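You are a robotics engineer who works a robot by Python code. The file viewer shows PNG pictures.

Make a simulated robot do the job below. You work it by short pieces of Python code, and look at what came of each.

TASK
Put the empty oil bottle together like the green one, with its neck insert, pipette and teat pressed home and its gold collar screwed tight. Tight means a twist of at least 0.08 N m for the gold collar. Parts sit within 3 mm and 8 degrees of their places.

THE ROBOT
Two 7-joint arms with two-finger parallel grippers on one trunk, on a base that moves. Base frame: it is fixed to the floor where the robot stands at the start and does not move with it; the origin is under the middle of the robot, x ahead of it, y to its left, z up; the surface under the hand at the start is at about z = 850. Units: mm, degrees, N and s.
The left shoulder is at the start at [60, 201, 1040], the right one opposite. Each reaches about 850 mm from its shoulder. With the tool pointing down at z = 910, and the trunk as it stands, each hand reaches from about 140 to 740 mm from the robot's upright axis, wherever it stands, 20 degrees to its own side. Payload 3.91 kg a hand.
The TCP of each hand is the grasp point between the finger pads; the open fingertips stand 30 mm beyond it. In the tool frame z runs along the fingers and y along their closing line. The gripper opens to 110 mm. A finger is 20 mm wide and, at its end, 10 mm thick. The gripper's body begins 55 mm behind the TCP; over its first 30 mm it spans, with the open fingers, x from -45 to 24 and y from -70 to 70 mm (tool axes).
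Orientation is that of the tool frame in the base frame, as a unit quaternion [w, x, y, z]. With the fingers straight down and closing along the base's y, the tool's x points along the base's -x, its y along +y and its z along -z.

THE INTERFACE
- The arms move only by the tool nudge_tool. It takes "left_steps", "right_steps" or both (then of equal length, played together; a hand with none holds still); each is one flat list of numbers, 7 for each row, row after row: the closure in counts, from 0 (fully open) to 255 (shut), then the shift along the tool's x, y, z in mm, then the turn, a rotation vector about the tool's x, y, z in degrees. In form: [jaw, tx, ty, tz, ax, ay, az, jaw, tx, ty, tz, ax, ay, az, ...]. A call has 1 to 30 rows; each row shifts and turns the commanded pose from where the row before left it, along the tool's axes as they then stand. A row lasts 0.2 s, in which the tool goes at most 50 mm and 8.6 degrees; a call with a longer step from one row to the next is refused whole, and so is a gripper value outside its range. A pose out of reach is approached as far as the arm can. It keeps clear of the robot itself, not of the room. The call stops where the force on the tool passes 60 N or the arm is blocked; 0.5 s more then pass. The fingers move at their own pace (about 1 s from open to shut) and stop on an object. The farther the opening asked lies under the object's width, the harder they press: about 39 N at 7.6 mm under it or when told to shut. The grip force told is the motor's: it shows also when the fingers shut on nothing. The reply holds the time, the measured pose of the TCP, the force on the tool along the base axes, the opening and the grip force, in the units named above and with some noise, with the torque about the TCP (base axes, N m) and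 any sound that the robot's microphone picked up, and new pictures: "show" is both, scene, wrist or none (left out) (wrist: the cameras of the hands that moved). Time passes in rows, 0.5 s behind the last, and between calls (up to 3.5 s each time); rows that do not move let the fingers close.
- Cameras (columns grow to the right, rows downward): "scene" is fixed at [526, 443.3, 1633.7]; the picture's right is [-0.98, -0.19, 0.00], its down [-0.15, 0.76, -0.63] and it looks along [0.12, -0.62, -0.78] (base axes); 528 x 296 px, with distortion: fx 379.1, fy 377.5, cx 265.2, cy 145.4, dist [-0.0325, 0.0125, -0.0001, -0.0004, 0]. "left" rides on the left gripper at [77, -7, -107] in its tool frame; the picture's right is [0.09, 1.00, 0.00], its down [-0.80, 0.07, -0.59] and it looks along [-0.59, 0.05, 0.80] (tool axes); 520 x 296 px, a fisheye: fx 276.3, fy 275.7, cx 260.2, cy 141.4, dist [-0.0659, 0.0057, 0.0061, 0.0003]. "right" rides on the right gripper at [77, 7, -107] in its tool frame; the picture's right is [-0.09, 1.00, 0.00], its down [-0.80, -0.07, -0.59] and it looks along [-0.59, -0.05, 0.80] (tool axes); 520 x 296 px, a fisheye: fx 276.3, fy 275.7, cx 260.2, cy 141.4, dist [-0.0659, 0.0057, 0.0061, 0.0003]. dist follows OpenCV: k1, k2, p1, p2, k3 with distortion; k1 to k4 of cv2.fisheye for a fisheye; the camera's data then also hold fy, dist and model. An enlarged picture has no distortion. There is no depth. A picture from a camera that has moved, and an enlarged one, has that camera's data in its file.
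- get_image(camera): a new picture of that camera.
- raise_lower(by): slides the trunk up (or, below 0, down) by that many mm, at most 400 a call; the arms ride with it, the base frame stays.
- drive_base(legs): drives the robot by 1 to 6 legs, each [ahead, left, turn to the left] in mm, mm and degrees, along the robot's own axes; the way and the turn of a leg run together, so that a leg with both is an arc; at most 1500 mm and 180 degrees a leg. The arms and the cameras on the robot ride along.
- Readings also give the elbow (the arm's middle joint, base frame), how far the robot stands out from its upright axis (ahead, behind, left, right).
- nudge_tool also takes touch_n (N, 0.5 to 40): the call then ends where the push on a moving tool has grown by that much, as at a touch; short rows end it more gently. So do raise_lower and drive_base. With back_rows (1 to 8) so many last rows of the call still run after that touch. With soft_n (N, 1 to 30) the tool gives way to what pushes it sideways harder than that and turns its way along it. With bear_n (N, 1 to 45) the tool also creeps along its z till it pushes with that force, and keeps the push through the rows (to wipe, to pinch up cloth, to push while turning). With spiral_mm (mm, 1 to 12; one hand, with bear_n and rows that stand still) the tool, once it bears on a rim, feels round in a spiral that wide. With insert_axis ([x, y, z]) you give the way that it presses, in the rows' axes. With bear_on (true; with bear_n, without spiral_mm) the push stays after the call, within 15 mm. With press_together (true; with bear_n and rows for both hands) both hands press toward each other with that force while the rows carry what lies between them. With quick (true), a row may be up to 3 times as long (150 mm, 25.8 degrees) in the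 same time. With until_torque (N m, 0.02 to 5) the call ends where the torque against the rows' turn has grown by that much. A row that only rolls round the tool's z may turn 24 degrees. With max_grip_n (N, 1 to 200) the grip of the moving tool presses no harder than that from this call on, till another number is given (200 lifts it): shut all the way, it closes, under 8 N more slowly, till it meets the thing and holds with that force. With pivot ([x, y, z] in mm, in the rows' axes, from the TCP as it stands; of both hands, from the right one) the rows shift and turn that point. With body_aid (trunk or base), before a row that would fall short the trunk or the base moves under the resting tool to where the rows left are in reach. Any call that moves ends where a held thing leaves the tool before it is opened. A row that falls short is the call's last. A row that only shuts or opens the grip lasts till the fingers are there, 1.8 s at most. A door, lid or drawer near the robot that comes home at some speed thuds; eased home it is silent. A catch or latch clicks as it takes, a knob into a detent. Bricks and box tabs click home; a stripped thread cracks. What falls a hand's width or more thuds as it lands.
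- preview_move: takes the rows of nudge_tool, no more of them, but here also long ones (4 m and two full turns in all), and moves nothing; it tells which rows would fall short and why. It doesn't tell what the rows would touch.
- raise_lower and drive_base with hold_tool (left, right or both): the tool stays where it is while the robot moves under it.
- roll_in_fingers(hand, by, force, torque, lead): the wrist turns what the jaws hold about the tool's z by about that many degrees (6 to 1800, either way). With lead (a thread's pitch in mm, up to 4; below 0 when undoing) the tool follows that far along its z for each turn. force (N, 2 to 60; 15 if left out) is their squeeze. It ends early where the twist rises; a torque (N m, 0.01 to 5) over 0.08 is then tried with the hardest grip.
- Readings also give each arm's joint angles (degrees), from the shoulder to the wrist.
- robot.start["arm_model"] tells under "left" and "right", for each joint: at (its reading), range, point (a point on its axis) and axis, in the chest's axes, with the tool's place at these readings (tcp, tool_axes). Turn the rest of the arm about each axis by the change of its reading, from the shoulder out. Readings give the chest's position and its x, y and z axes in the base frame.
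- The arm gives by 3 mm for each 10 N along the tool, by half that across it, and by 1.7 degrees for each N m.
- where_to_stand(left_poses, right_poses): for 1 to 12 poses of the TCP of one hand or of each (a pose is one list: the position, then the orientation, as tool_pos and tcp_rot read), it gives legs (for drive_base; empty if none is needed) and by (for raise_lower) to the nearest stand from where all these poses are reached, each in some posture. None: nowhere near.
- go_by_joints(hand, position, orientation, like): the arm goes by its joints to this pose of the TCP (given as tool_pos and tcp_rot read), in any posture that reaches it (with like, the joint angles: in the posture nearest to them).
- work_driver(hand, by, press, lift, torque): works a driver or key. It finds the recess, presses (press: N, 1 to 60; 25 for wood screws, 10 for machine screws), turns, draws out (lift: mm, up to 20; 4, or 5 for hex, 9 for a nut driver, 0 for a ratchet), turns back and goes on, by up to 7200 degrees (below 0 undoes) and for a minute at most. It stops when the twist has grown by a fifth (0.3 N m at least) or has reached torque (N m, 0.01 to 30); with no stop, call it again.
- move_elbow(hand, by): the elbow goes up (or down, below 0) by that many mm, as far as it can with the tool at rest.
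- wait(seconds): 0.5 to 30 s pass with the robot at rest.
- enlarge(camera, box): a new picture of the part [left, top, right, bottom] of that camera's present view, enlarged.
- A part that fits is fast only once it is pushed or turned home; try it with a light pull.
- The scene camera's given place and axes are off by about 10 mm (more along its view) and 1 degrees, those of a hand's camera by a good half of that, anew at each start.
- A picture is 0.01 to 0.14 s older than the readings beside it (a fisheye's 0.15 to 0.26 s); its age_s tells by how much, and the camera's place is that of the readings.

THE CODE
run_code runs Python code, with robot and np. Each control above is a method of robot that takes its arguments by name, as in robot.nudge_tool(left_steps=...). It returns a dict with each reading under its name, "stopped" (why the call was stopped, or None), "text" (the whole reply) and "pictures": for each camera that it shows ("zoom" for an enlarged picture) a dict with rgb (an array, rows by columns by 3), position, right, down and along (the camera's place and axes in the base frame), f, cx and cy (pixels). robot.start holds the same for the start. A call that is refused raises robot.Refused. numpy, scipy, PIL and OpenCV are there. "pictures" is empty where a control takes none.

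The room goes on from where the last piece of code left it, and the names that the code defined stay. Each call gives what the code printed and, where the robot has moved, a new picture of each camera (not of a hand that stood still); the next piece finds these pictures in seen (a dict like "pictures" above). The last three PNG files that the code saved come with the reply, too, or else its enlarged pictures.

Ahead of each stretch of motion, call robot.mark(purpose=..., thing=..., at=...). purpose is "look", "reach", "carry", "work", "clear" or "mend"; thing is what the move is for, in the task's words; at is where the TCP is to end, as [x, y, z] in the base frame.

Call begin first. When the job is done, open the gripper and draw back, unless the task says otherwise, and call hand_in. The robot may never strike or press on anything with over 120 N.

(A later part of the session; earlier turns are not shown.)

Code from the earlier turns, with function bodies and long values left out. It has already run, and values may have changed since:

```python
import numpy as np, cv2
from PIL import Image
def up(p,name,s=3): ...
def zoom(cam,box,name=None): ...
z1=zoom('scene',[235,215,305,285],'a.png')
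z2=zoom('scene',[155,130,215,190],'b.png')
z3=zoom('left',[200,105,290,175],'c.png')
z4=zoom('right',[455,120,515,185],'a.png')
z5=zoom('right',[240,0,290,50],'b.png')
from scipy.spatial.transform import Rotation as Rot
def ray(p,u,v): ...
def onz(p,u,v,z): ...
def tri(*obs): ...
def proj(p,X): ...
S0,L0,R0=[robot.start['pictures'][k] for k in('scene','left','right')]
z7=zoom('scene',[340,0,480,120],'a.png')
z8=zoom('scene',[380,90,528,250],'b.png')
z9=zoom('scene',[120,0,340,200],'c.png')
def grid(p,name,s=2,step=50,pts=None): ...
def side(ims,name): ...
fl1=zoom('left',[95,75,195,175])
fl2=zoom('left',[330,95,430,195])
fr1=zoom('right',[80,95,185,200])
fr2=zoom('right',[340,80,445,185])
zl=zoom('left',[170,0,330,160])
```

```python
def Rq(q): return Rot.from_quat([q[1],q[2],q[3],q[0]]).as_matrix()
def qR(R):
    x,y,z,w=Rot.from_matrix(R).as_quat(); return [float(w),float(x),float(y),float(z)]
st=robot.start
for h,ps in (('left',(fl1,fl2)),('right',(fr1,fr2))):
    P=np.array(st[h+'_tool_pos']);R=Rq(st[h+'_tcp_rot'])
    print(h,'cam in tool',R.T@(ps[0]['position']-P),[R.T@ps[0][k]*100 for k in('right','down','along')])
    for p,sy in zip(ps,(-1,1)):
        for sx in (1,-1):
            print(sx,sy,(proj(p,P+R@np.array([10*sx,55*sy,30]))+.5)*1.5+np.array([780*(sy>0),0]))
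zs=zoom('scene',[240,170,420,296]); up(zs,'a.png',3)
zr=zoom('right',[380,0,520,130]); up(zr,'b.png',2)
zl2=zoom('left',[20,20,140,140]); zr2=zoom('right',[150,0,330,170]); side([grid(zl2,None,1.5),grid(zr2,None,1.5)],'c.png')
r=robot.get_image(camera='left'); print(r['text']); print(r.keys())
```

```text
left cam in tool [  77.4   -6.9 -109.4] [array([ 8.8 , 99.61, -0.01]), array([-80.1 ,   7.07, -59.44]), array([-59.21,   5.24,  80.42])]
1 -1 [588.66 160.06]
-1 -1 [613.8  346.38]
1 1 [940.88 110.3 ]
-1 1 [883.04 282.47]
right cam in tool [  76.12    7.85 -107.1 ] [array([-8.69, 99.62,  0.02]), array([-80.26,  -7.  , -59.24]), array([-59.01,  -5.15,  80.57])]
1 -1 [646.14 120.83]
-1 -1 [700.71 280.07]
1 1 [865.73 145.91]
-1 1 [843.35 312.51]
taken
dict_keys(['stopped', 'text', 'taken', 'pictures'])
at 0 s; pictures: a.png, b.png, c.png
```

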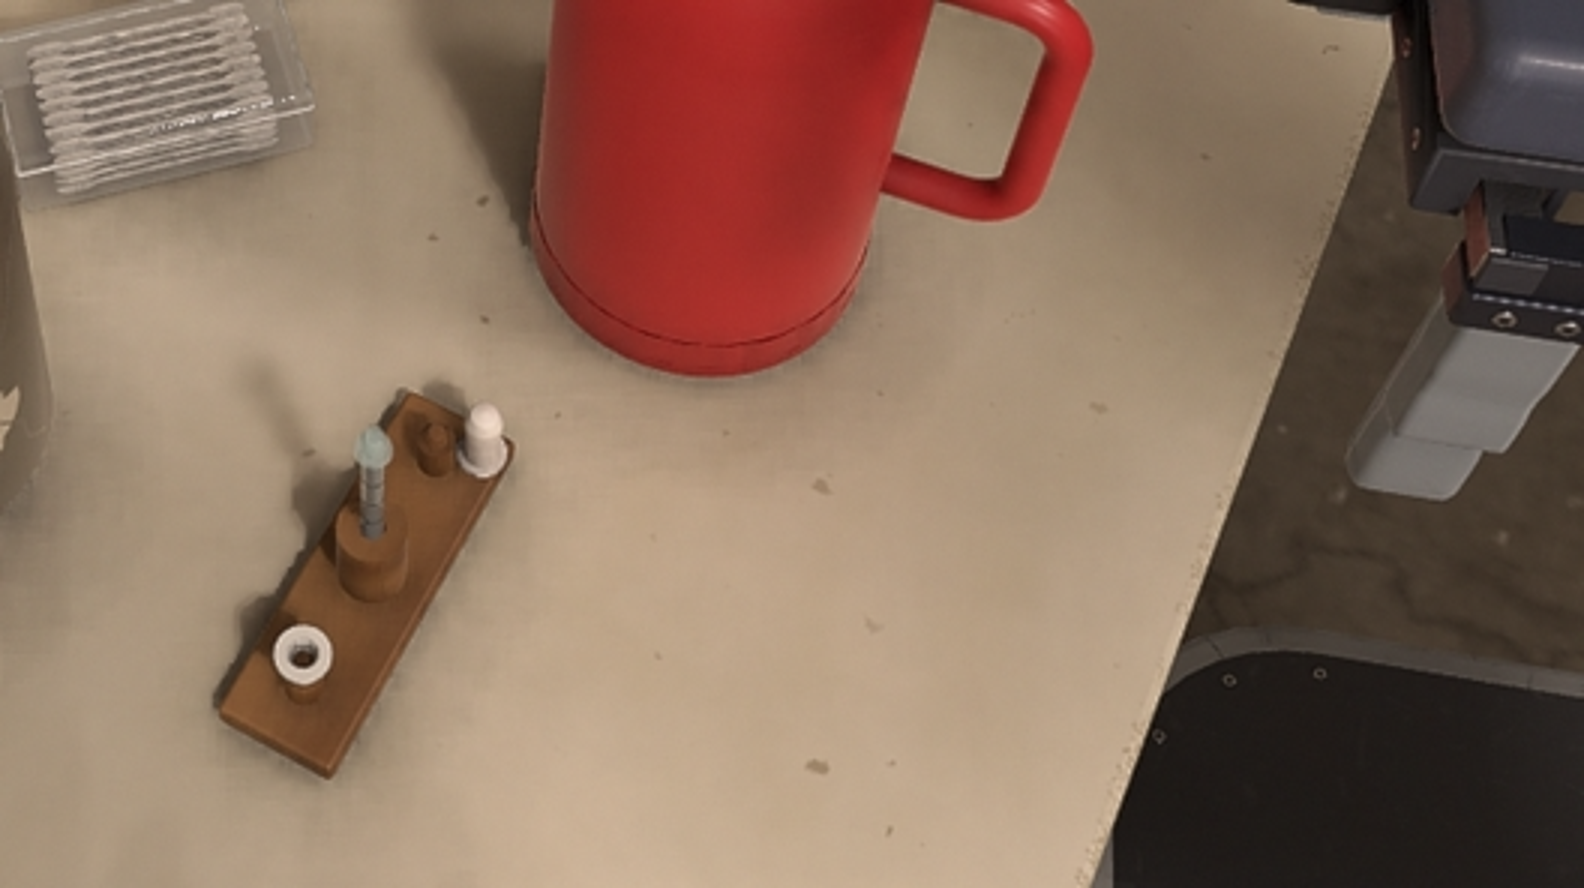

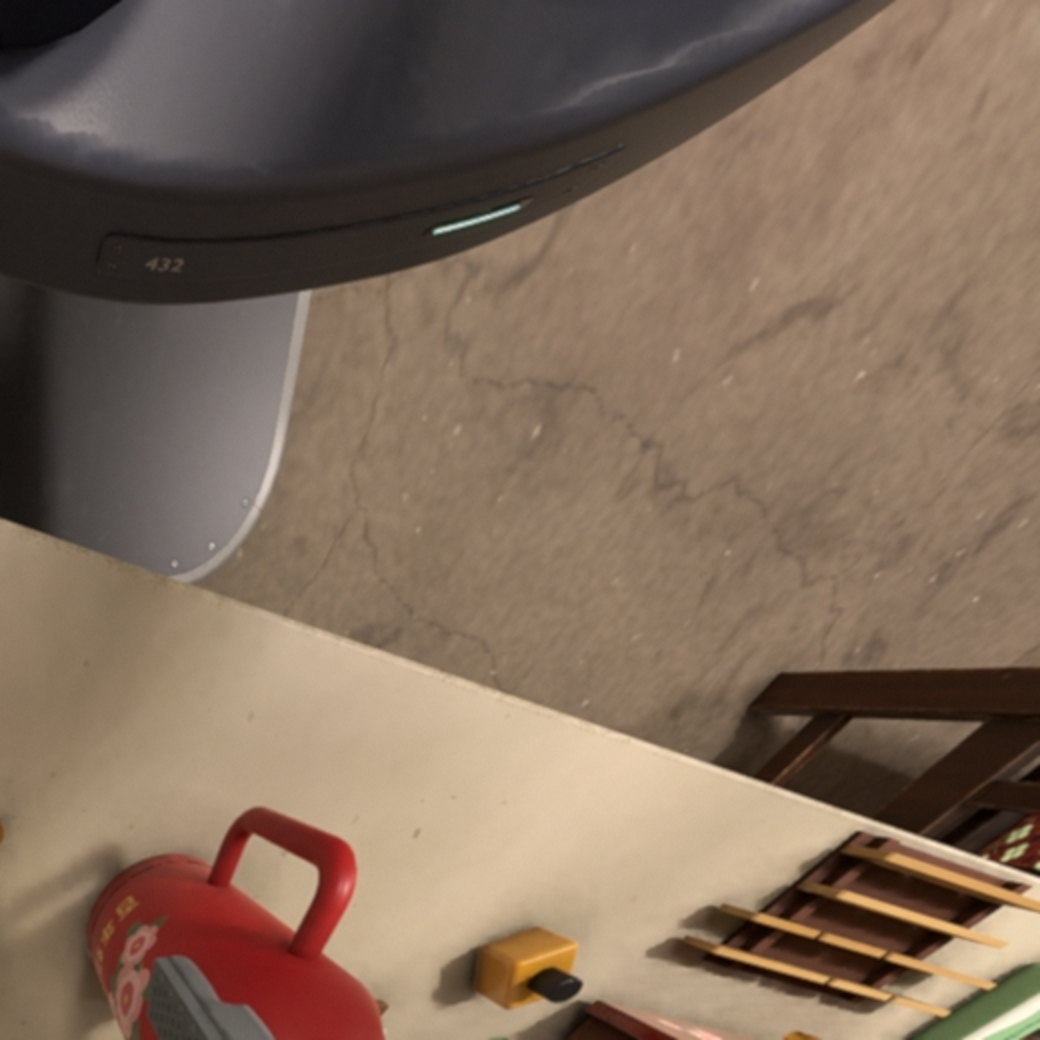

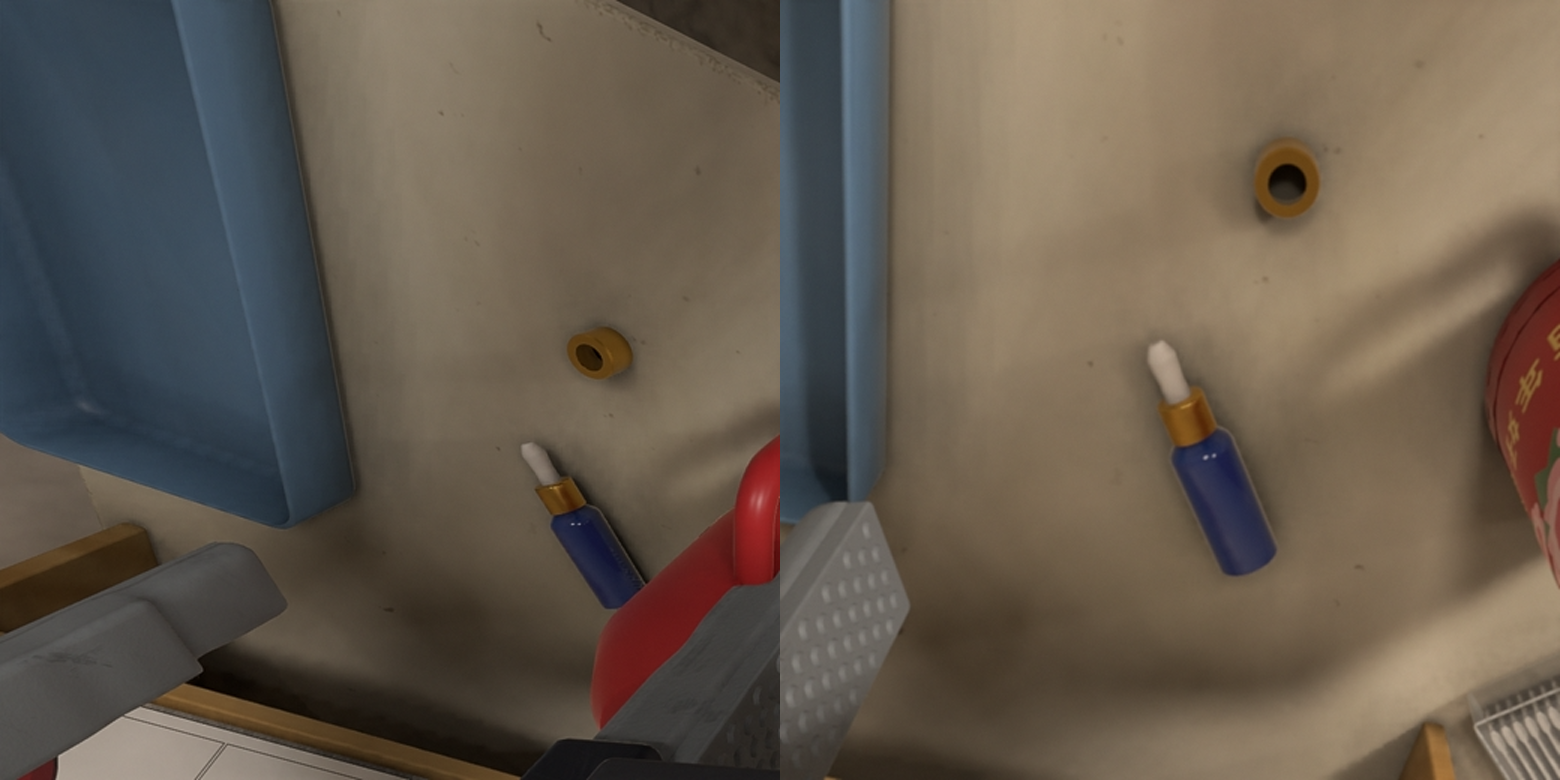

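```python
from scipy.optimize import least_squares
def CM(p):
    M=np.array([p['right'],p['down'],p['along']],float).T
    U,_,V=np.linalg.svd(M); return U@V
CAL={k:np.zeros(6) for k in('scene','left','right')}
def cor(p,cam,c=None):
    c=CAL[cam] if c is None else c
    M=CM(p); q=dict(p); q['position']=np.array(p['position'])+M@c[:3]
    M2=M@Rot.from_rotvec(np.radians(c[3:])).as_matrix()
    q['right'],q['down'],q['along']=M2.T; return q
OBS=[]; KNOWN=[]
def ob(name,cam,p,u,v,s=1,off=0,sig=1.0): OBS.append((name,cam,p,(u-off+.5)/s-.5,(v+.5)/s-.5,sig))
def kn(X,cam,p,u,v,s=1,off=0,sig=1.0): KNOWN.append((np.array(X),cam,p,(u-off+.5)/s-.5,(v+.5)/s-.5,sig))
for n,a,b in [('T1',(817,767),(655,492)),('T2',(822,487),(340,478)),('T3',(873,625),(495,428)),('T4',(1099,408),(164,126)),('T5',(889,831),(718,422)),('T6',(485,319),(219,805)),('T7',(308,453),(393,938)),('T8',(658,656),(553,643)),('T9',(726,433),(296,577))]:
    ob(n,'scene',zs,*a,s=3,sig=.6); ob(n,'left',zl,*b,s=2,sig=.7)
ob('T1','right',zr,417,833,2);ob('T5','right',zr,454,797,2);ob('T4','right',zr,251,717,2);ob('T3','right',zr,357,822,2)
ob('T10','right',zr,87,663,2);ob('T10','scene',zs,1205,157,3)
for n,a,b in [('T11',(498,449),(1090,364)),('T12',(610,416),(1265,279)),('T13',(685,299),(1419,64)),('T14',(643,342),(1337,151)),('T15',(477,243),(1120,41)),('collar',(589,356),(1287,183)),('bluetip',(527,446),(1158,344))]:
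    ob(n,'left',zl2,*a,s=1.5); ob(n,'right',zr2,*b,s=1.5,off=780)
ob('collar','scene',z8,390,262,2)
for n,a,b in [('insert',(223,205),(383,322)),('pipfl',(265,82),(252,393)),('piphold',(265,131),(262,287)),('rk1',(241,276),(455,252)),('rk2',(286,47),(77,214))]:
    ob(n,'scene',z1,*a,sig=1.5); ob(n,'left',z3,*b,sig=1.5)
NOM={'left':np.array([77,-7,-107.]),'right':np.array([77,7,-107.])}
def tp(h,v):
    R=Rq(st[h+'_tcp_rot']); return st['pictures'][h]['position']+R@(np.array(v)-NOM[h])
kn(tp('left',[10,-55,30]),'left',fl1,596,171,1.5,0,4);kn(tp('left',[-10,-55,30]),'left',fl1,619,345,1.5,0,4)
kn(tp('left',[10,55,30]),'left',fl2,933,130,1.5,780,4);kn(tp('left',[-10,55,30]),'left',fl2,878,293,1.5,780,4)
kn(tp('right',[10,-55,30]),'right',fr1,612,134,1.5,0,4);kn(tp('right',[-10,-55,30]),'right',fr1,671,289,1.5,0,4)
kn(tp('right',[10,55,30]),'right',fr2,862,151,1.5,780,4);kn(tp('right',[-10,55,30]),'right',fr2,841,315,1.5,780,4)
kn(tp('left',[0,62,30]),'scene',zs,1400,492,3,0,3); kn(tp('right',[0,62,30]),'scene',z7,373,543,2,0,3)
kn(tp('right',[0,55,30]),'left',zl2,270,575,1.5,0,5)
def BA():
    names=sorted({o[0] for o in OBS}); X0=[]
    for n in names:
        os_=[(cor(o[2],o[1]),o[3],o[4]) for o in OBS if o[0]==n]
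        X0.append(tri(*os_)[0] if len(os_)>1 else onz(*os_[0],850))
    cams=['scene','left','right']
    def res(x):
        c={k:x[6*i:6*i+6] for i,k in enumerate(cams)}; zt=x[18]; X=dict(zip(names,x[19:].reshape(-1,3))); r=[]
        for k in cams:
            s=1 if k=='scene' else .5
            r+=list(c[k][:3]/(7*s))+list(c[k][3:]/(.7*s))
        cache={}
        def cc(p,cam):
            if id(p) not in cache: cache[id(p)]=cor(p,cam,c[cam])
            return cache[id(p)]
        for n,cam,p,u,v,s in OBS: r+=list((proj(cc(p,cam),X[n])-[u,v])/s)
        for Y,cam,p,u,v,s in KNOWN: r+=list((proj(cc(p,cam),Y)-[u,v])/s)
        for n in names:
            if n[0]=='T': r.append((X[n][2]-zt)/.2)
        r.append((zt-850)/10)
        return np.array(r)
    s=least_squares(res,np.r_[np.concatenate([CAL[k] for k in cams]),850,np.ravel(X0)],loss='soft_l1',f_scale=2)
    for i,k in enumerate(cams): CAL[k]=s.x[6*i:6*i+6]
    sd=np.sqrt(np.diag(np.linalg.pinv(s.jac.T@s.jac)))
    print('cost',s.cost,'n',len(s.fun),'zt',s.x[18],sd[18]); 
    for i,k in enumerate(cams): print(k,CAL[k],sd[6*i:6*i+6])
    rr=s.fun[18:18+2*len(OBS)+2*len(KNOWN)].reshape(-1,2)
    for o,e in zip(OBS+KNOWN,rr):
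        if np.hypot(*e)>2: print('big',o[0],o[1],e)
    return dict(zip(names,s.x[19:].reshape(-1,3))),s.x[18]
PT,ZT=BA()
for k,v in PT.items(): print(k,v)
for i in range(3):
    r=robot.wait(seconds=0.5); print(r['left_tool_pos'],r['left_tcp_rot'],r['right_tool_pos'],r['right_tcp_rot'],robot.get_image(camera='left')['pictures']['left']['position'],robot.get_image(camera='right')['pictures']['right']['position'])
print(r['text'])
```

```text
cost 20.881458290149713 n 154 zt 851.1218438555518 2.414193717811148
scene [-0.24 -5.64 -7.73  0.88  0.16  0.6 ] [3.49 3.5  3.63 0.24 0.24 0.22]
left [ 2.01  1.46 -4.58  0.39 -0.57 -0.57] [0.65 0.71 0.82 0.22 0.18 0.15]
right [ 3.21 -1.47  4.39 -0.33 -0.19  0.23] [0.75 0.8  0.8  0.26 0.22 0.18]
big [ 403.   -135.25 1108.6 ] left [-4.72  0.34]
T1 [439.79 131.32 851.12]
T10 [ 318.86 -111.84  851.11]
T11 [ 469.45 -264.59  851.12]
T12 [ 442.94 -191.73  851.13]
T13 [ 376.8  -133.03  851.12]
T14 [ 400.95 -161.89  851.11]
T15 [ 360.54 -232.44  851.12]
T2 [444.34  39.32 851.12]
T3 [425.62  83.58 851.14]
T4 [356.04  -5.31 851.11]
T5 [417.67 146.81 851.14]
T6 [560.62  -1.96 851.12]
T7 [610.43  57.15 851.11]
T8 [490.71 105.24 851.12]
T9 [476.51  25.75 851.12]
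bluetip [ 458.66 -233.87  866.96]
collar [ 405.55 -180.47  870.35]
insert [595.86 138.51 885.55]
pipfl [582.03  98.11 942.25]
piphold [581.98  98.22 890.08]
rk1 [582.93 161.94 860.35]
rk2 [581.11  34.25 859.26]
[360.2, 109.1, 1176.5] [-0.001, 0.0, 1.0, 0.0] [402.2, -191.6, 1138.8] [-0.001, 0.001, 1.0, 0.0] [ 282.9  102.3 1285.9] [ 326.3 -183.5 1246. ]
[360.3, 109.6, 1176.2] [-0.001, 0.0, 1.0, 0.0] [402.2, -191.5, 1138.9] [-0.001, 0.001, 1.0, 0.0] [ 283.   102.7 1285.7] [ 326.2 -183.5 1246. ]
[360.2, 109.6, 1176.2] [-0.001, 0.0, 1.0, 0.0] [402.2, -191.5, 1138.9] [-0.001, 0.001, 1.0, 0.0] [ 283.   102.7 1285.8] [ 326.2 -183.5 1246. ]
clock: 1.5
left_tool_pos: [360.2, 109.6, 1176.2]
left_tcp_rot: [-0.001, 0.0, 1.0, 0.0]
left_wrist_force: [0.3, -0.3, -0.2]
left_mean force: [-0.07, -0.01, 0.27]
left_torque: [-0.03, 0.02, 0.02]
left_grip_width: 109.8
left_grasp_force: 0.1
left_joint angles: [-34.5, 9.0, -0.4, 88.8, -16.5, 93.6, 34.7]
left_elbow: [105.1, 285.9, 1363.1]
right_tool_pos: [402.2, -191.5, 1138.9]
right_tcp_rot: [-0.001, 0.001, 1.0, 0.0]
right_wrist_force: [0.8, 0.1, 0.8]
right_mean force: [0.07, -0.16, 0.04]
right_torque: [0.02, -0.01, -0.02]
right_grip_width: 110.3
right_grasp_force: 0.1
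right_joint angles: [-7.3, 9.1, 13.0, 90.6, -20.8, 87.9, 22.4]
right_elbow: [109.2, -309.7, 1359.0]
trunk travel left (down, up): [-484.0, 106.0]
robot x, y, heading: [1.2, -0.5, -0.1]
stands out: [452.0, 287.0, 363.0, 383.0]
chest position: [3.1, 0.6, 1039.2]
chest axes: [[1.0, 0.0, -0.0013], [0.0, 1.0, 0.0002], [0.0013, -0.0002, 1.0]]
at 2 s; pictures: scene
```

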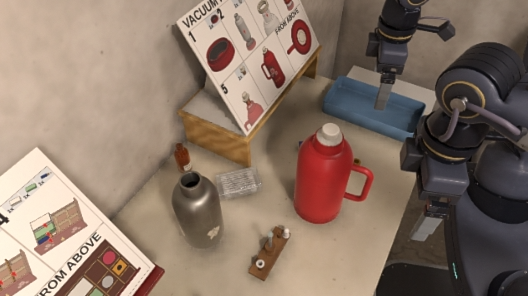

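```python
zb=zoom('scene',[158,134,208,180]); up(zb,'a.png',3)
zk=zoom('scene',[245,220,297,272]); up(zk,'b.png',3)
zg=zoom('right',[465,128,505,178]); zt_=zoom('left',[205,105,280,180]); side([grid(zg,None,1.5),grid(zt_,None,1.5)],'c.png')
c9=cor(z9,'scene'); Sc=cor(S0,'scene'); Lc=cor(L0,'left'); Rc=cor(R0,'right')
def height(p,u,v,xy):
    o,d=ray(p,u,v); t=((np.array(xy[:2])-o[:2])@d[:2])/(d[:2]@d[:2]); return o+t*d
a=onz(c9,590/2,494/2,ZT);b=onz(c9,403/2,413/2,ZT); print('stand foot',a,b)
print('stand top',height(c9,585/2,412/2,a),height(c9,374/2,332/2,b))
print('stand far foot',onz(c9,780/2,236/2,ZT))
print('wall',onz(c9,235/2,590/2,ZT),onz(c9,365/2,455/2,ZT),onz(Sc,340/3,650/3,ZT))
for z in (1100,1150,1200,1250): print('card corner',onz(c9,369/2,68/2,z))
for z in (960,980,1000): print('card low',onz(c9,578/2,403/2,z), onz(c9,374/2,332/2,z))
print('flask',[onz(Sc,a/3,b/3,ZT) for a,b in[(882,615),(952,668),(1020,630)]])
for z in (1120,1140,1160): print('flask top',onz(Sc,992/3,388/3,z))
print('steel',[onz(Sc,a/3,b/3,ZT) for a,b in[(612,745)]])
for z in (1060,1080,1100): print('steel top',onz(Sc,570/3,540/3,z))
print('handle',tri((Lc,405/3,235/3),(Rc,1268/3,140/3),(Sc,1108/3,518/3)),tri((Lc,487/3,155/3),(Rc,1165/3,82/3),(Sc,1088/3,592/3)))
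print('edge',[onz(Lc,a/3,b/3,ZT) for a,b in [(730,0),(1000,120),(1250,280),(1460,450)]])
print('perfume top',tri((Lc,990/3,428/3),(Rc,1466/3,338/3)),'green',tri((cor(z4,'right'),118,190),(Lc,992/3,500/3)))
czr=cor(zr,'right')
print('chair',tri((czr,778/2,673/2),(Lc,1412/3,172/3)), onz(czr,760/2,775/2,0))
print('base corner',tri((czr,212/2,546/2),(cor(zs,'scene'),1230/3,680/3)))
print('chest led',tri((czr,477/2,220/2),(Sc,1364/3,812/3)))
```

```text
stand foot [ 672.37 -127.75  851.12] [ 865.5  -189.64  851.12]
stand top [ 672.68 -127.67  962.48] [ 871.87 -186.15  961.21]
stand far foot [ 540.02 -506.45  851.12]
wall [942.88  21.78 851.12] [ 884.01 -134.79  851.12] [962.96  74.4  851.12]
card corner [ 912.67 -369.87 1100.  ]
card corner [ 877.1  -294.98 1150.  ]
card corner [ 841.52 -220.09 1200.  ]
card corner [ 805.95 -145.2  1250.  ]
card low [ 680.88 -138.28  960.  ] [ 872.49 -187.27  960.  ]
card low [ 676.35 -121.25  980.  ] [ 862.35 -168.8   980.  ]
card low [ 671.82 -104.21 1000.  ] [ 852.21 -150.32 1000.  ]
flask [array([546.8 , -33.89, 851.12]), array([486.99,   3.79, 851.12]), array([436.94, -39.48, 851.12])]
flask top [ 494.08  -45.69 1120.  ]
flask top [ 495.3   -26.98 1140.  ]
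flask top [ 496.53   -8.27 1160.  ]
steel [array([728.84, 112.49, 851.12])]
steel top [ 739.4    73.04 1060.  ]
steel top [ 732.09   85.76 1080.  ]
steel top [ 724.78   98.47 1100.  ]
handle (array([ 399.87,  -32.84, 1019.87]), [2.23, 4.73, 2.69]) (array([398.84, -29.91, 931.78]), [1.13, 0.31, 0.95])
edge [array([330.78,  76.5 , 851.12]), array([380.78, 228.92, 851.12]), array([451.15, 425.67, 851.12]), array([566.28, 761.4 , 851.12])]
perfume top (array([550.44, 247.53, 904.41]), [1.06, 1.06]) green (array([653.13, 285.35, 851.33]), [0.71, 0.71])
chair (array([ 448.18, 1376.55,   15.08]), [5.38, 5.38]) [ 630.87 1505.52    0.  ]
base corner (array([263.1 ,   8.71, 689.83]), [10.17, 10.17])
chest led (array([178.44,  60.23, 835.16]), [0.1, 0.1])
at 2 s; pictures: a.png, b.png, c.png
```

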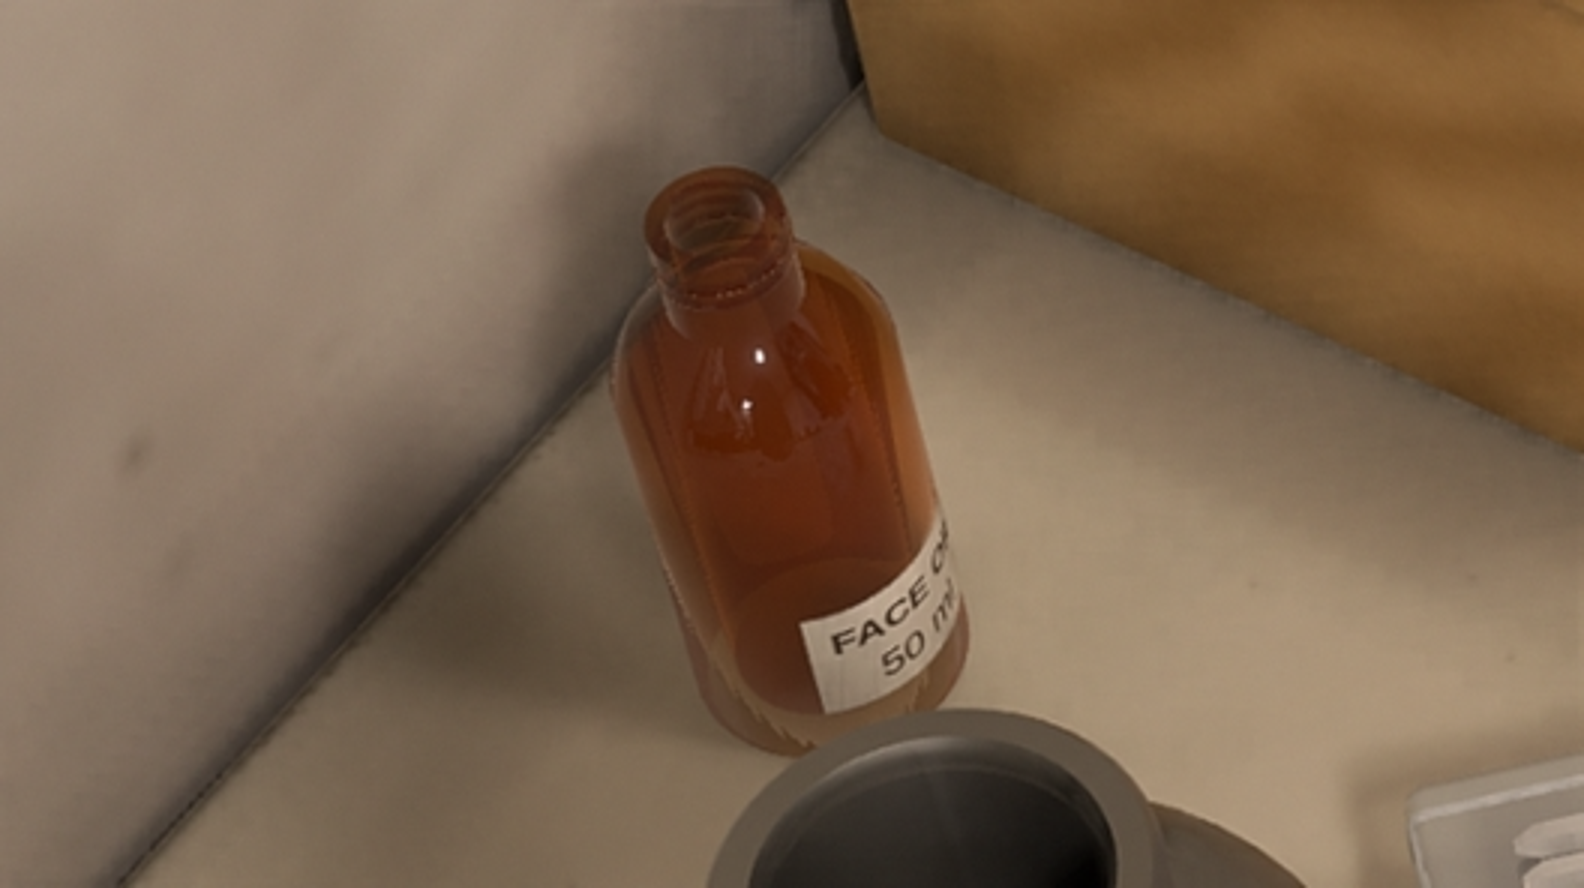

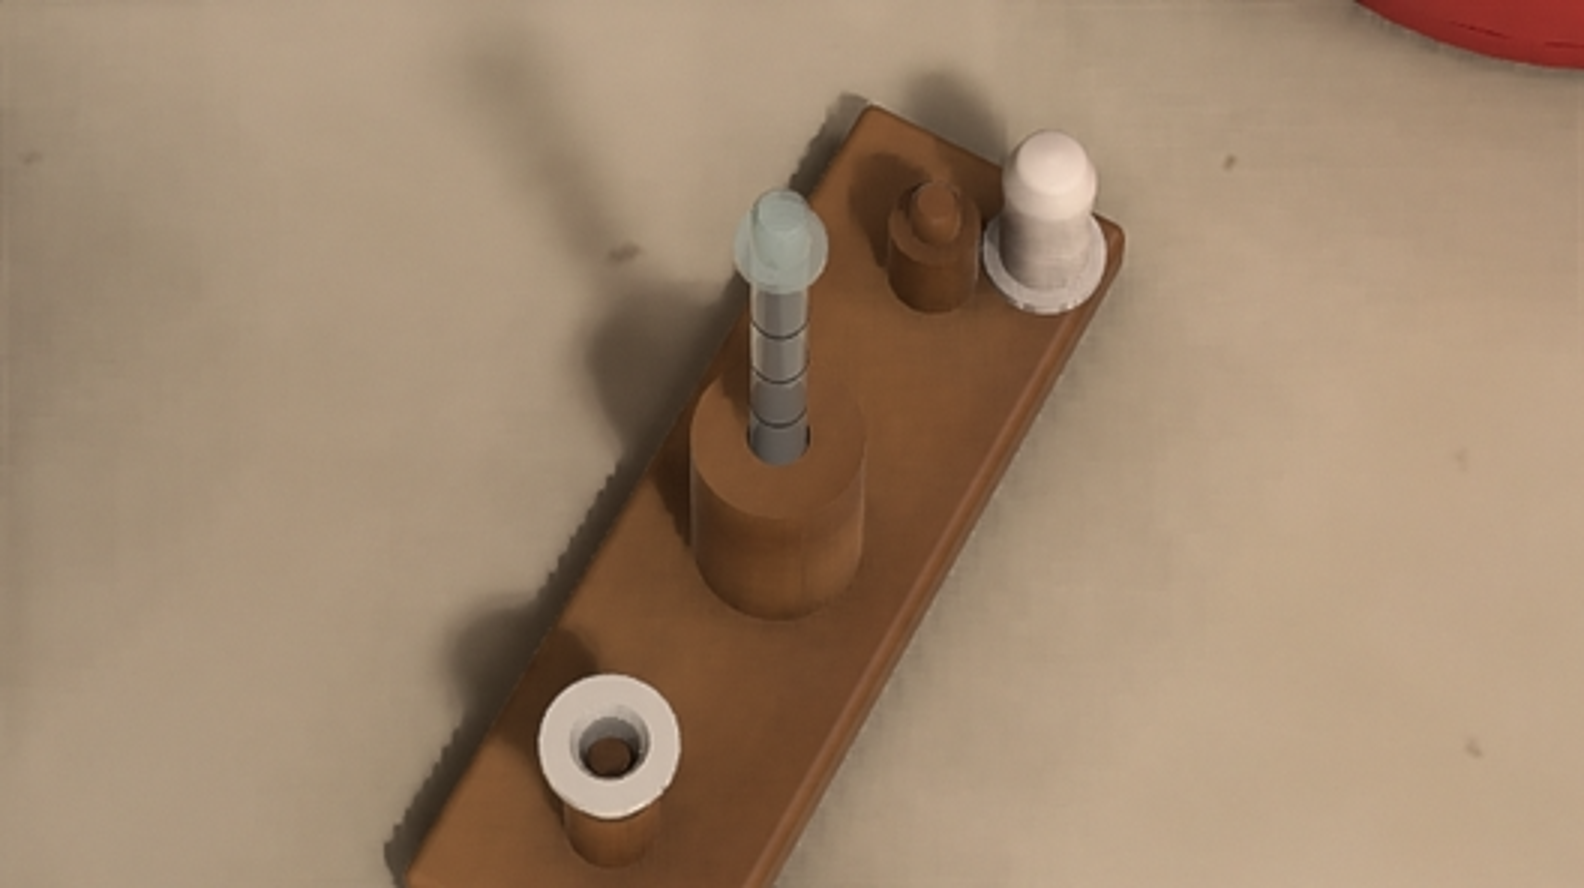

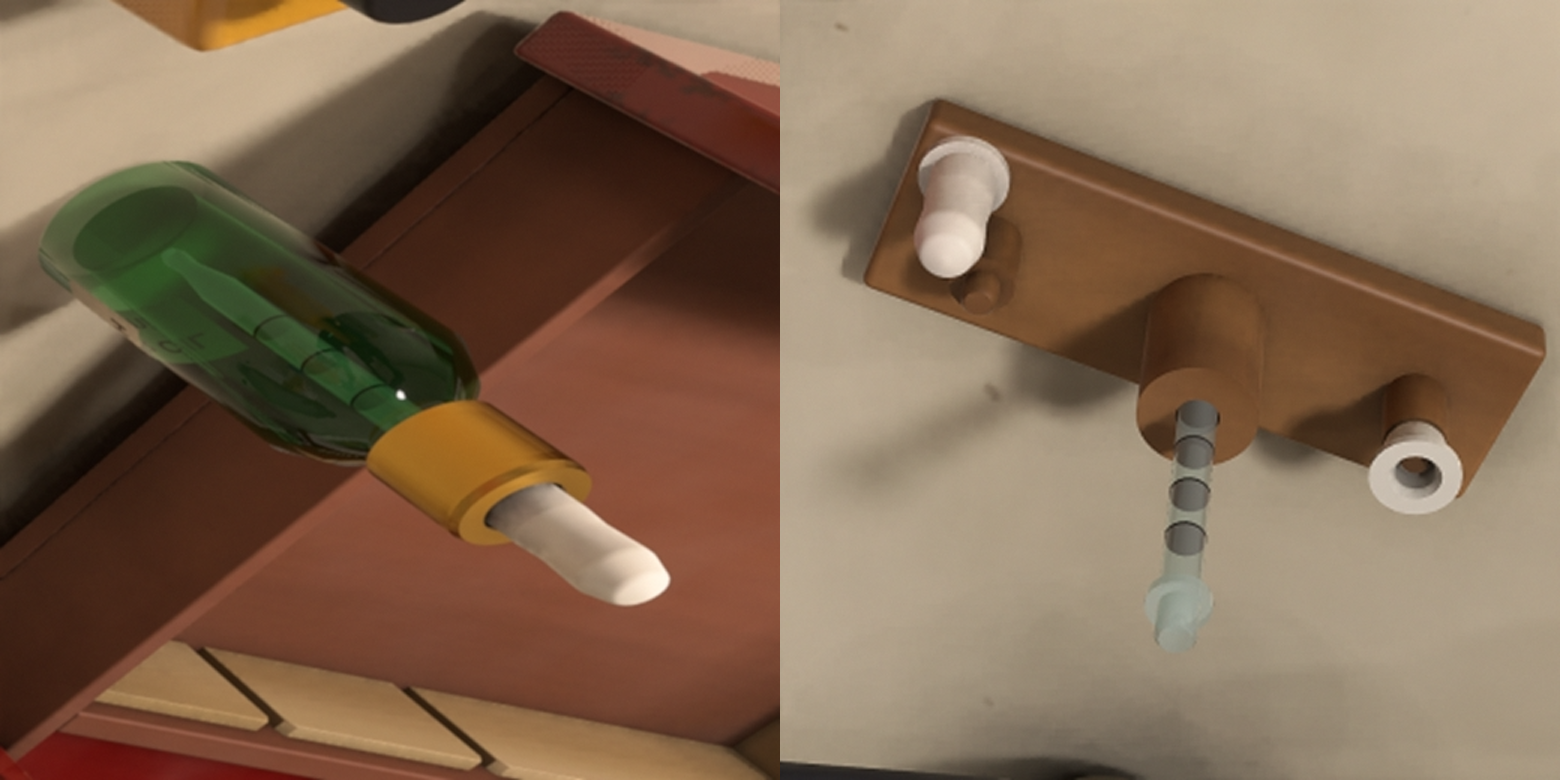

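```python
def px(u,v,s,off=0): return (u-off+.5)/s-.5,(v+.5)/s-.5
cb=cor(zb,'scene'); ck=cor(zk,'scene'); cg=cor(zg,'right'); ct=cor(zt_,'left')
B0=onz(cb,*px(826,635,3),ZT+1); print('bottle base',B0,'top',height(cb,*px(716,222,3),B0))
def wid(p,a,b,z,s,off=0): return np.linalg.norm(onz(p,*px(*a,s,off),z)-onz(p,*px(*b,s,off),z))
print('body',wid(cb,(686,655),(968,620),855,3),'neck',wid(cb,(645,230),(788,212),950,3),'bore',wid(cb,(665,228),(768,214),950,3))
print('shoulder',height(cb,*px(755,365,3),B0))
I=tri((ck,*px(610,745,3)),(ct,*px(1415,477,1.5,780)));print('insert',I,wid(ck,(539,745),(681,745),I[0][2],3),wid(ck,(571,745),(649,745),I[0][2],3),wid(ck,(580,745),(640,745),I[0][2],3))
print('insert bottom',height(ct,*px(1415,448,1.5,780),I[0]),wid(ct,(1383,448),(1448,448),876,1.5,780))
Pp=tri((ck,*px(781,215,3)),(ct,*px(1175,636,1.5,780)));print('pip top',Pp,wid(ck,(753,215),(809,215),950,3))
Pf=tri((ck,*px(781,244,3)),(ct,*px(1179,603,1.5,780)));print('pip flange',Pf,wid(ck,(735,244),(828,244),942,3))
Tf=tri((ck,*px(1045,253,3)),(ct,*px(964,180,1.5,780)));print('teat flange',Tf,wid(ck,(983,253),(1107,253),862,3))
Tb=tri((ck,*px(1049,180,3)),(ct,*px(949,237,1.5,780)));print('teat bulb',Tb,wid(ck,(1002,180),(1097,180),884,3))
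Tt=tri((ck,*px(1051,152,3)),(ct,*px(945,258,1.5,780)));print('teat top',Tt)
G=onz(cg,*px(122,222,1.5),ZT);print('green',G,'collar low',height(cg,*px(433,445,1.5),G),'collar top',height(cg,*px(525,508,1.5),G),'teat top',height(cg,*px(648,590,1.5),G))
c5=cor(z5,'right');print('collar',wid(c5,(199,260),(326,260),870,1),wid(c5,(224,263),(301,263),871,1))
```

```text
bottle base [841.7  -96.64 852.12] top [841.09 -97.   939.11]
body 37.73008494360396 neck 17.611148424955616 bore 12.689057278059803
shoulder [841.2  -96.94 910.31]
insert (array([595.91, 138.62, 885.82]), [0.1, 0.1]) 17.33852539433828 9.52397872003538 7.326137474548282
insert bottom [595.91 138.57 877.18] 12.103326754751162
pip top (array([582.1 ,  97.86, 950.43]), [0.2, 0.2]) 6.619208514747143
pip flange (array([581.99,  97.84, 942.58]), [0.38, 0.38]) 11.084327611558779
teat flange (array([554.04,  53.1 , 863.38]), [0.27, 0.27]) 16.442360897077
teat bulb (array([554.19,  52.59, 882.3 ]), [0.08, 0.08]) 12.340160167256698
teat top (array([554.1 ,  52.56, 889.38]), [0.39, 0.39])
green [651.21 284.39 851.12] collar low [651.76 284.01 930.79] collar top [651.55 284.16 949.98] teat top [651.05 284.51 973.16]
collar 22.535073252946766 13.63786461612513
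at 2 s; pictures: none, as the robot has not moved
```

```python
from scipy.spatial.transform import Slerp
TH=-18.98
def Rz(a): return Rot.from_euler('z',a,degrees=True).as_matrix()
def Ry(a): return Rot.from_euler('y',a,degrees=True).as_matrix()
def Rx(a): return Rot.from_euler('x',a,degrees=True).as_matrix()
def W(u,v,z): return Rz(TH)@np.array([u,v,z],float)
def UV(X): return Rz(-TH)@np.array(X,float)
RD=np.diag([-1.,1,-1])
def ori(head,tilt=0,roll=0): # heading in table frame, tilt from vertical
    return Rz(TH+head)@Ry(-tilt)@RD@Rz(roll)
LAST=r
def pose(h,r=None):
    r=r or LAST; return np.array(r[h+'_tool_pos'],float),Rq(r[h+'_tcp_rot'])
def jaw(w): return float(np.clip(255*(1-w/110),0,255))
JAW={'left':0.,'right':0.}
def path(start,wps,j0,step=35,astep=7.5,n=None,blend=True):
    # wps: (P,R,jaw counts or None)
    P=[start[0]]+[np.array(w[0],float) for w in wps]; R=[start[1]]+[w[1] for w in wps]; J=[j0]
    for w in wps: J.append(w[2] if len(w)>2 and w[2] is not None else J[-1])
    T=[0]
    for i in range(len(wps)):
        T.append(T[-1]+max(np.linalg.norm(P[i+1]-P[i])/step,np.degrees(Rot.from_matrix(R[i].T@R[i+1]).magnitude())/astep,1e-3))
    n=n or max(1,int(np.ceil(T[-1])))
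    ts=np.linspace(0,T[-1],n+1); sl=Slerp(T,Rot.from_matrix(R))
    Ps=np.array([np.interp(ts,T,np.array(P)[:,k]) for k in range(3)]).T
    if blend and n>3: Ps[1:-1]=.2*Ps[:-2]+.6*Ps[1:-1]+.2*Ps[2:]
    return list(zip(Ps,sl(np.clip(ts,0,T[-1])).as_matrix(),np.interp(ts,T,J)))
def rows(pa):
    out=[]
    for (P0,R0_,_),(P1,R1,j) in zip(pa[:-1],pa[1:]):
        out+=[int(round(j))]+[float(x) for x in R0_.T@(P1-P0)]+[float(x) for x in np.degrees(Rot.from_matrix(R0_.T@R1).as_rotvec())]
    return out
def rep(r,hs=('left','right')):
    global LAST
    LAST={**LAST,**r}
    print('stopped:',r['stopped'])
    for l in r['text'].split('\n'):
        k=l.split(':')[0]
        if k.startswith(('chest','stands','trunk')): continue
        if k.startswith(('left_','right_')) and not k.startswith(tuple(hs)): continue
        print(' ',l)
AM=robot.start['arm_model']
def fk(h,q):
    m=AM[h]; R=np.eye(3);t=np.zeros(3);pts=[];ax=[]
    for i in range(7):
        p=R@np.array(m['point'][i])+t;a=R@np.array(m['axis'][i]);a/=np.linalg.norm(a);pts.append(p);ax.append(a)
        Q=Rot.from_rotvec(a*np.radians(q[i]-m['at'][i])).as_matrix(); R=Q@R;t=Q@(t-p)+p
    return R@np.array(m['tcp'])+t,R@np.array(m['tool_axes']).T,np.array(pts),np.array(ax)
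def ik(h,P,R,q):
    q=np.array(q,float);lim=np.array(AM[h]['range'])
    for it in range(40):
        p,Rm,pts,ax=fk(h,q);e=np.r_[(P-p)/300,Rot.from_matrix(R@Rm.T).as_rotvec()]
        if np.linalg.norm(e)<1e-3:break
        J=np.vstack([np.cross(ax,p-pts).T/300,ax.T])
        q=np.clip(q+np.degrees(J.T@np.linalg.solve(J@J.T+1e-3*np.eye(6),e)),lim[:,0],lim[:,1])
    return q,np.linalg.norm(e),pts
def rel(P,R,base): # pose as seen from a planned stand (u,v,heading in table frame)
    Q=Rz(TH+base[2]); return Q.T@(np.array(P)-W(base[0],base[1],0)),Q.T@R
def sim(h,wps,base,dz=0):
    ws=[rel(w[0]-np.array([0,0,dz]),w[1],base) for w in wps]; q=LAST[h+'_joint angles']; cur=pose(h); ch=np.array([3,0,1039.])
    for w in ws:
        for P,R,_ in path(cur,[w],0): q,e,pts=ik(h,P-ch,R,q)
        cur=w; f=lambda X: UV(Rz(TH+base[2])@(X+ch)+W(base[0],base[1],dz))
        print(np.round(q),round(e,3),'elbow',np.round(f(pts[3])),'wrist',np.round(f(pts[5])),'tcp',np.round(f(w[0]-ch)))
    print(robot.preview_move(**{h+'_steps':rows([(*pose(h),0)]+[(*w,0) for w in ws])})['text'])
base=(20,400,0)
sim('right',[(W(520,270,1130),ori(-5,25)),(W(730,195,1030),ori(-8,42)),(W(820,183,915),ori(-8,42)),(W(780,190,1050),ori(-8,42)),(W(520,290,1060),ori(15,42)),(W(385,275,1020),ori(50,42)),(W(385,275,915),ori(50,42))],base)
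sim('right',[(W(518,325,915),ori(0)),(W(507,230,900),ori(0)),(W(385,275,1060),ori(0)),(W(385,275,965),ori(0)),(W(340,100,1100),ori(0)),(W(442,-39,890),ori(0))],base)
sim('left',[(W(340,400,1000),ori(-65,60,180-1e-3)),(W(385,275,895),ori(-65,75,180))],base)
```

```text
[-15.  16.  14.  91. -38.  64.  43.] 0.0 elbow [ 173.  110. 1353.] wrist [ 434.  278. 1316.] tcp [ 520.  270. 1130.]
[ -4.  43.   4.  70. -52.  36.  42.] 0.0 elbow [ 310.  130. 1279.] wrist [ 594.  214. 1182.] tcp [ 730.  195. 1030.]
[  1.  67.   7.  44. -51.  34.  33.] 0.0 elbow [ 392.  146. 1162.] wrist [ 684.  202. 1067.] tcp [820. 183. 915.]
[ -2.  51.  10.  51. -48.  44.  32.] 0.0 elbow [ 344.  136. 1244.] wrist [ 644.  209. 1202.] tcp [ 780.  190. 1050.]
[ -9.  13.  12. 114. -54.  26.  42.] 0.0 elbow [ 157.   98. 1353.] wrist [ 388.  255. 1212.] tcp [ 520.  290. 1060.]
[ 25.  -4.  28. 134.  31.  26. -76.] 0.0 elbow [  59.   93. 1360.] wrist [ 297.  170. 1172.] tcp [ 385.  275. 1020.]
[  53.   26.   55.  141.   70.   -6. -131.] 0.0 elbow [ 172.  -16. 1284.] wrist [ 297.  170. 1067.] tcp [385. 275. 915.]
every row is in reach
[-12.  44.  10.  90. -31.  58.  38.] 0.0 elbow [ 310.  161. 1285.] wrist [ 518.  325. 1120.] tcp [518. 325. 915.]
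[ -1.  38.   8.  97. -32.  53.  29.] 0.0 elbow [ 288.  111. 1292.] wrist [ 507.  230. 1105.] tcp [507. 230. 900.]
[-12.  11.  16. 107. -22.  73.  36.] 0.0 elbow [ 145.   98. 1356.] wrist [ 385.  275. 1265.] tcp [ 385.  275. 1060.]
[-10.  19.  13. 117. -28.  56.  41.] 0.0 elbow [ 190.  107. 1346.] wrist [ 385.  275. 1170.] tcp [385. 275. 965.]
[  5.  -8.   4. 108. -20.  81.   2.] 0.0 elbow [  32.   88. 1355.] wrist [ 340.  100. 1305.] tcp [ 340.  100. 1100.]
[ 23.  27.  -9.  96. -18.  48. -20.] 0.0 elbow [ 222.   39. 1302.] wrist [ 442.  -39. 1095.] tcp [442. -39. 890.]
every row is in reach
[-21.  12.  -4. 145. 113.  28.  21.] 0.001 elbow [ 144.  692. 1359.] wrist [ 265.  561. 1103.] tcp [ 340.  400. 1000.]
[-27.  59.  -1. 129. 148.  65. -14.] 0.0 elbow [ 340.  535. 1247.] wrist [301. 454. 948.] tcp [385. 275. 895.]
every row is in reach
at 2 s; pictures: scene
```

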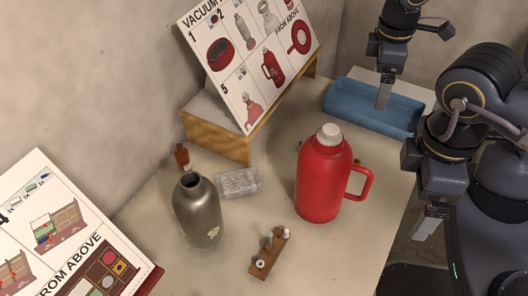

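```python
c7=cor(z7,'scene'); P,R=pose('right')
def intool(p,u,v,y,P,R):
    o,d=ray(p,u,v);o=R.T@(o-P);d=R.T@d; return o+d*(y-o[1])/d[1]
for n,u,v,y in [('cam low',698,208,20),('cam out',750,168,20),('cam top',722,108,-5),('cam in',660,168,20),('cable',700,92,7),('box low',308,280,20),('box top',325,166,-20),('ring',366,130,0),('ring2',562,150,0),('rail',484,372,70),('rail',360,358,70),('body',514,270,60),('fing',380,412,78)]:
    print(n,intool(c7,*px(u,v,2),y,P,R))
P,R=pose('right'); P=st['pictures']['right']['position']-R@NOM['right']; c=cor(fr1,'right')
for u,v in [(540,142),(437,275),(355,310),(255,440),(75,660),(0,675)]:
    o,d=ray(c,*px(u,v,1.5));o=R.T@(o-P);d=R.T@d; print('finger',o+d*(10-o[0])/d[0])
base=(5,490,18.98)
for hd in (-30,0,30):
    sim('right',[(W(600,260,1150),ori(0,22)),(W(760,197,1030),ori(-12,30)),(W(822,183,920),ori(-12,30)),(W(780,192,1060),ori(-12,30)),(W(520,280,1070),ori(hd,30)),(W(385,275,1030),ori(hd,30)),(W(385,275,920),ori(hd,30)),(W(385,275,1030),ori(hd,20)),(W(518,325,1000),ori(35,0))],base,100)
sim('right',[(W(518,325,915),ori(35)),(W(507,230,900),ori(-100)),(W(385,275,1060),ori(30)),(W(385,275,965),ori(30)),(W(330,100,1100),ori(0)),(W(442,-39,890),ori(0))],base,100)
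sim('left',[(W(330,420,1020),ori(-60,55,180-1e-3)),(W(378,288,895),ori(-60,80,180))],base,100)
```

```text
cam low [  85.2    20.   -110.68]
cam out [  96.66   20.   -128.63]
cam top [  87.54   -5.   -136.13]
cam in [  67.11   20.   -125.26]
cable [  74.32    7.   -148.32]
box low [-44.5   20.   -62.22]
box top [-43.4  -20.   -87.52]
ring [ -34.07    0.   -117.04]
ring2 [  37.17    0.   -116.47]
rail [ 19.27  70.   -66.11]
rail [-25.57  70.   -66.28]
body [  20.02   60.   -104.29]
fing [-14.44  78.   -48.66]
finger [ 10.   -61.81  27.96]
finger [ 10.   -62.34   4.05]
finger [ 10.   -67.6   -0.58]
finger [ 10.   -67.36 -17.7 ]
finger [ 10.   -67.81 -39.38]
finger [ 10.   -72.26 -40.27]
[ 14.  12.  -3.  93. -24.  49.  10.] 0.0 elbow [ 232.  219. 1445.] wrist [ 523.  260. 1340.] tcp [ 600.  260. 1150.]
[ 22.  42.  -7.  66. -23.  34.  15.] 0.0 elbow [ 381.  231. 1346.] wrist [ 660.  218. 1208.] tcp [ 760.  197. 1030.]
[ 28.  64.  -4.  43. -21.  35.  11.] 0.0 elbow [ 441.  230. 1232.] wrist [ 722.  204. 1098.] tcp [822. 183. 920.]
[ 23.  43.  -5.  58. -22.  41.  13.] 0.0 elbow [ 386.  230. 1340.] wrist [ 680.  213. 1238.] tcp [ 780.  192. 1060.]
[-26.  12. -39. 121. -59.  33.  82.] 0.0 elbow [ 215.  260. 1461.] wrist [ 431.  331. 1248.] tcp [ 520.  280. 1070.]
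[-34.  -3. -41. 148. -86.  39. 112.] 0.0 elbow [ 154.  196. 1453.] wrist [ 296.  326. 1208.] tcp [ 385.  275. 1030.]
[   6.   32.  -16.  150. -143.   42.  172.] 0.001 elbow [ 336.  270. 1402.] wrist [ 296.  326. 1098.] tcp [385. 275. 920.]
[-20.  -4. -31. 142. -64.  37.  87.] 0.0 elbow [ 148.  196. 1453.] wrist [ 324.  310. 1223.] tcp [ 385.  275. 1030.]
[  2.  26. -16. 105. -18.  46. -19.] 0.0 elbow [ 303.  266. 1424.] wrist [ 518.  325. 1205.] tcp [ 518.  325. 1000.]
every row is in reach
[ 14.  12.  -3.  93. -24.  49.  10.] 0.0 elbow [ 232.  219. 1445.] wrist [ 523.  260. 1340.] tcp [ 600.  260. 1150.]
[ 22.  42.  -7.  66. -23.  34.  15.] 0.0 elbow [ 381.  231. 1346.] wrist [ 660.  218. 1208.] tcp [ 760.  197. 1030.]
[ 28.  64.  -4.  43. -21.  35.  11.] 0.0 elbow [ 441.  230. 1232.] wrist [ 722.  204. 1098.] tcp [822. 183. 920.]
[ 23.  43.  -5.  58. -22.  41.  13.] 0.0 elbow [ 386.  230. 1340.] wrist [ 680.  213. 1238.] tcp [ 780.  192. 1060.]
[  3.   5. -17. 123. -46.  21.  34.] 0.0 elbow [ 193.  219. 1455.] wrist [ 418.  280. 1248.] tcp [ 520.  280. 1070.]
[  6. -10. -18. 149. -86.  15.  70.] 0.0 elbow [ 107.  198. 1454.] wrist [ 283.  275. 1208.] tcp [ 385.  275. 1030.]
[  55.   27.   19.  151. -164.   39.  136.] 0.002 elbow [ 285.  139. 1378.] wrist [ 283.  275. 1098.] tcp [385. 275. 920.]
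[ 32.  -8.   9. 143. -43.  21.  29.] 0.0 elbow [ 123.  220. 1462.] wrist [ 315.  275. 1223.] tcp [ 385.  275. 1030.]
[ 26.  26.  16. 105. -35.  51.  -6.] 0.0 elbow [ 308.  206. 1403.] wrist [ 518.  325. 1205.] tcp [ 518.  325. 1000.]
every row is in reach
[ 14.  12.  -3.  93. -24.  49.  10.] 0.0 elbow [ 232.  219. 1445.] wrist [ 523.  260. 1340.] tcp [ 600.  260. 1150.]
[ 22.  42.  -7.  66. -23.  34.  15.] 0.0 elbow [ 381.  231. 1346.] wrist [ 660.  218. 1208.] tcp [ 760.  197. 1030.]
[ 28.  64.  -4.  43. -21.  35.  11.] 0.0 elbow [ 441.  230. 1232.] wrist [ 722.  204. 1098.] tcp [822. 183. 920.]
[ 23.  43.  -5.  58. -22.  41.  13.] 0.0 elbow [ 386.  230. 1340.] wrist [ 680.  213. 1238.] tcp [ 780.  192. 1060.]
[ 49.   6.  22. 118.   1.  25. -44.] 0.0 elbow [ 194.  196. 1447.] wrist [ 431.  229. 1248.] tcp [ 520.  280. 1070.]
[ 53.  -9.  11. 144.  40.  18. -94.] 0.0 elbow [ 124.  238. 1467.] wrist [ 296.  224. 1208.] tcp [ 385.  275. 1030.]
[   3.   34.  -54.  145.  116.   43. -172.] 0.003 elbow [ 339.  281. 1401.] wrist [ 296.  224. 1098.] tcp [385. 275. 920.]
[-13. -10. -42. 139. -25.  25. -24.] 0.0 elbow [ 116.  181. 1448.] wrist [ 324.  240. 1223.] tcp [ 385.  275. 1030.]
[-14.  30. -37. 105.  -2.  44. -32.] 0.0 elbow [ 302.  314. 1430.] wrist [ 518.  325. 1205.] tcp [ 518.  325. 1000.]
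every row is in reach
[ 18.  36.  -0. 106. -34.  36.  -7.] 0.0 elbow [ 358.  239. 1374.] wrist [ 518.  325. 1120.] tcp [518. 325. 915.]
[  9.  38. -31. 106.   4.  29.  84.] 0.001 elbow [ 363.  273. 1379.] wrist [ 507.  230. 1105.] tcp [507. 230. 900.]
[  5.  -3. -12. 127. -25.  52. -14.] 0.0 elbow [ 149.  206. 1457.] wrist [ 385.  275. 1265.] tcp [ 385.  275. 1060.]
[ 10.  14. -17. 133. -30.  29. -11.] 0.0 elbow [ 243.  226. 1444.] wrist [ 385.  275. 1170.] tcp [385. 275. 965.]
[ 24. -14. -29. 117. -21.  60. -26.] 0.0 elbow [  86.  218. 1459.] wrist [ 330.  100. 1305.] tcp [ 330.  100. 1100.]
[ 47.  40. -31.  85.  18.  41. -62.] 0.0 elbow [ 344.  142. 1330.] wrist [ 442.  -39. 1095.] tcp [442. -39. 890.]
every row is in reach
[  7.  77.  64. 129.  45. -42.  64.] 0.0 elbow [ 285.  869. 1196.] wrist [ 246.  565. 1138.] tcp [ 330.  420. 1020.]
[  5. 118.  52.  99. -26. -31.  91.] 0.005 elbow [288. 771. 981.] wrist [278. 463. 931.] tcp [378. 288. 895.]
every row is in reach
at 2 s; pictures: scene
```

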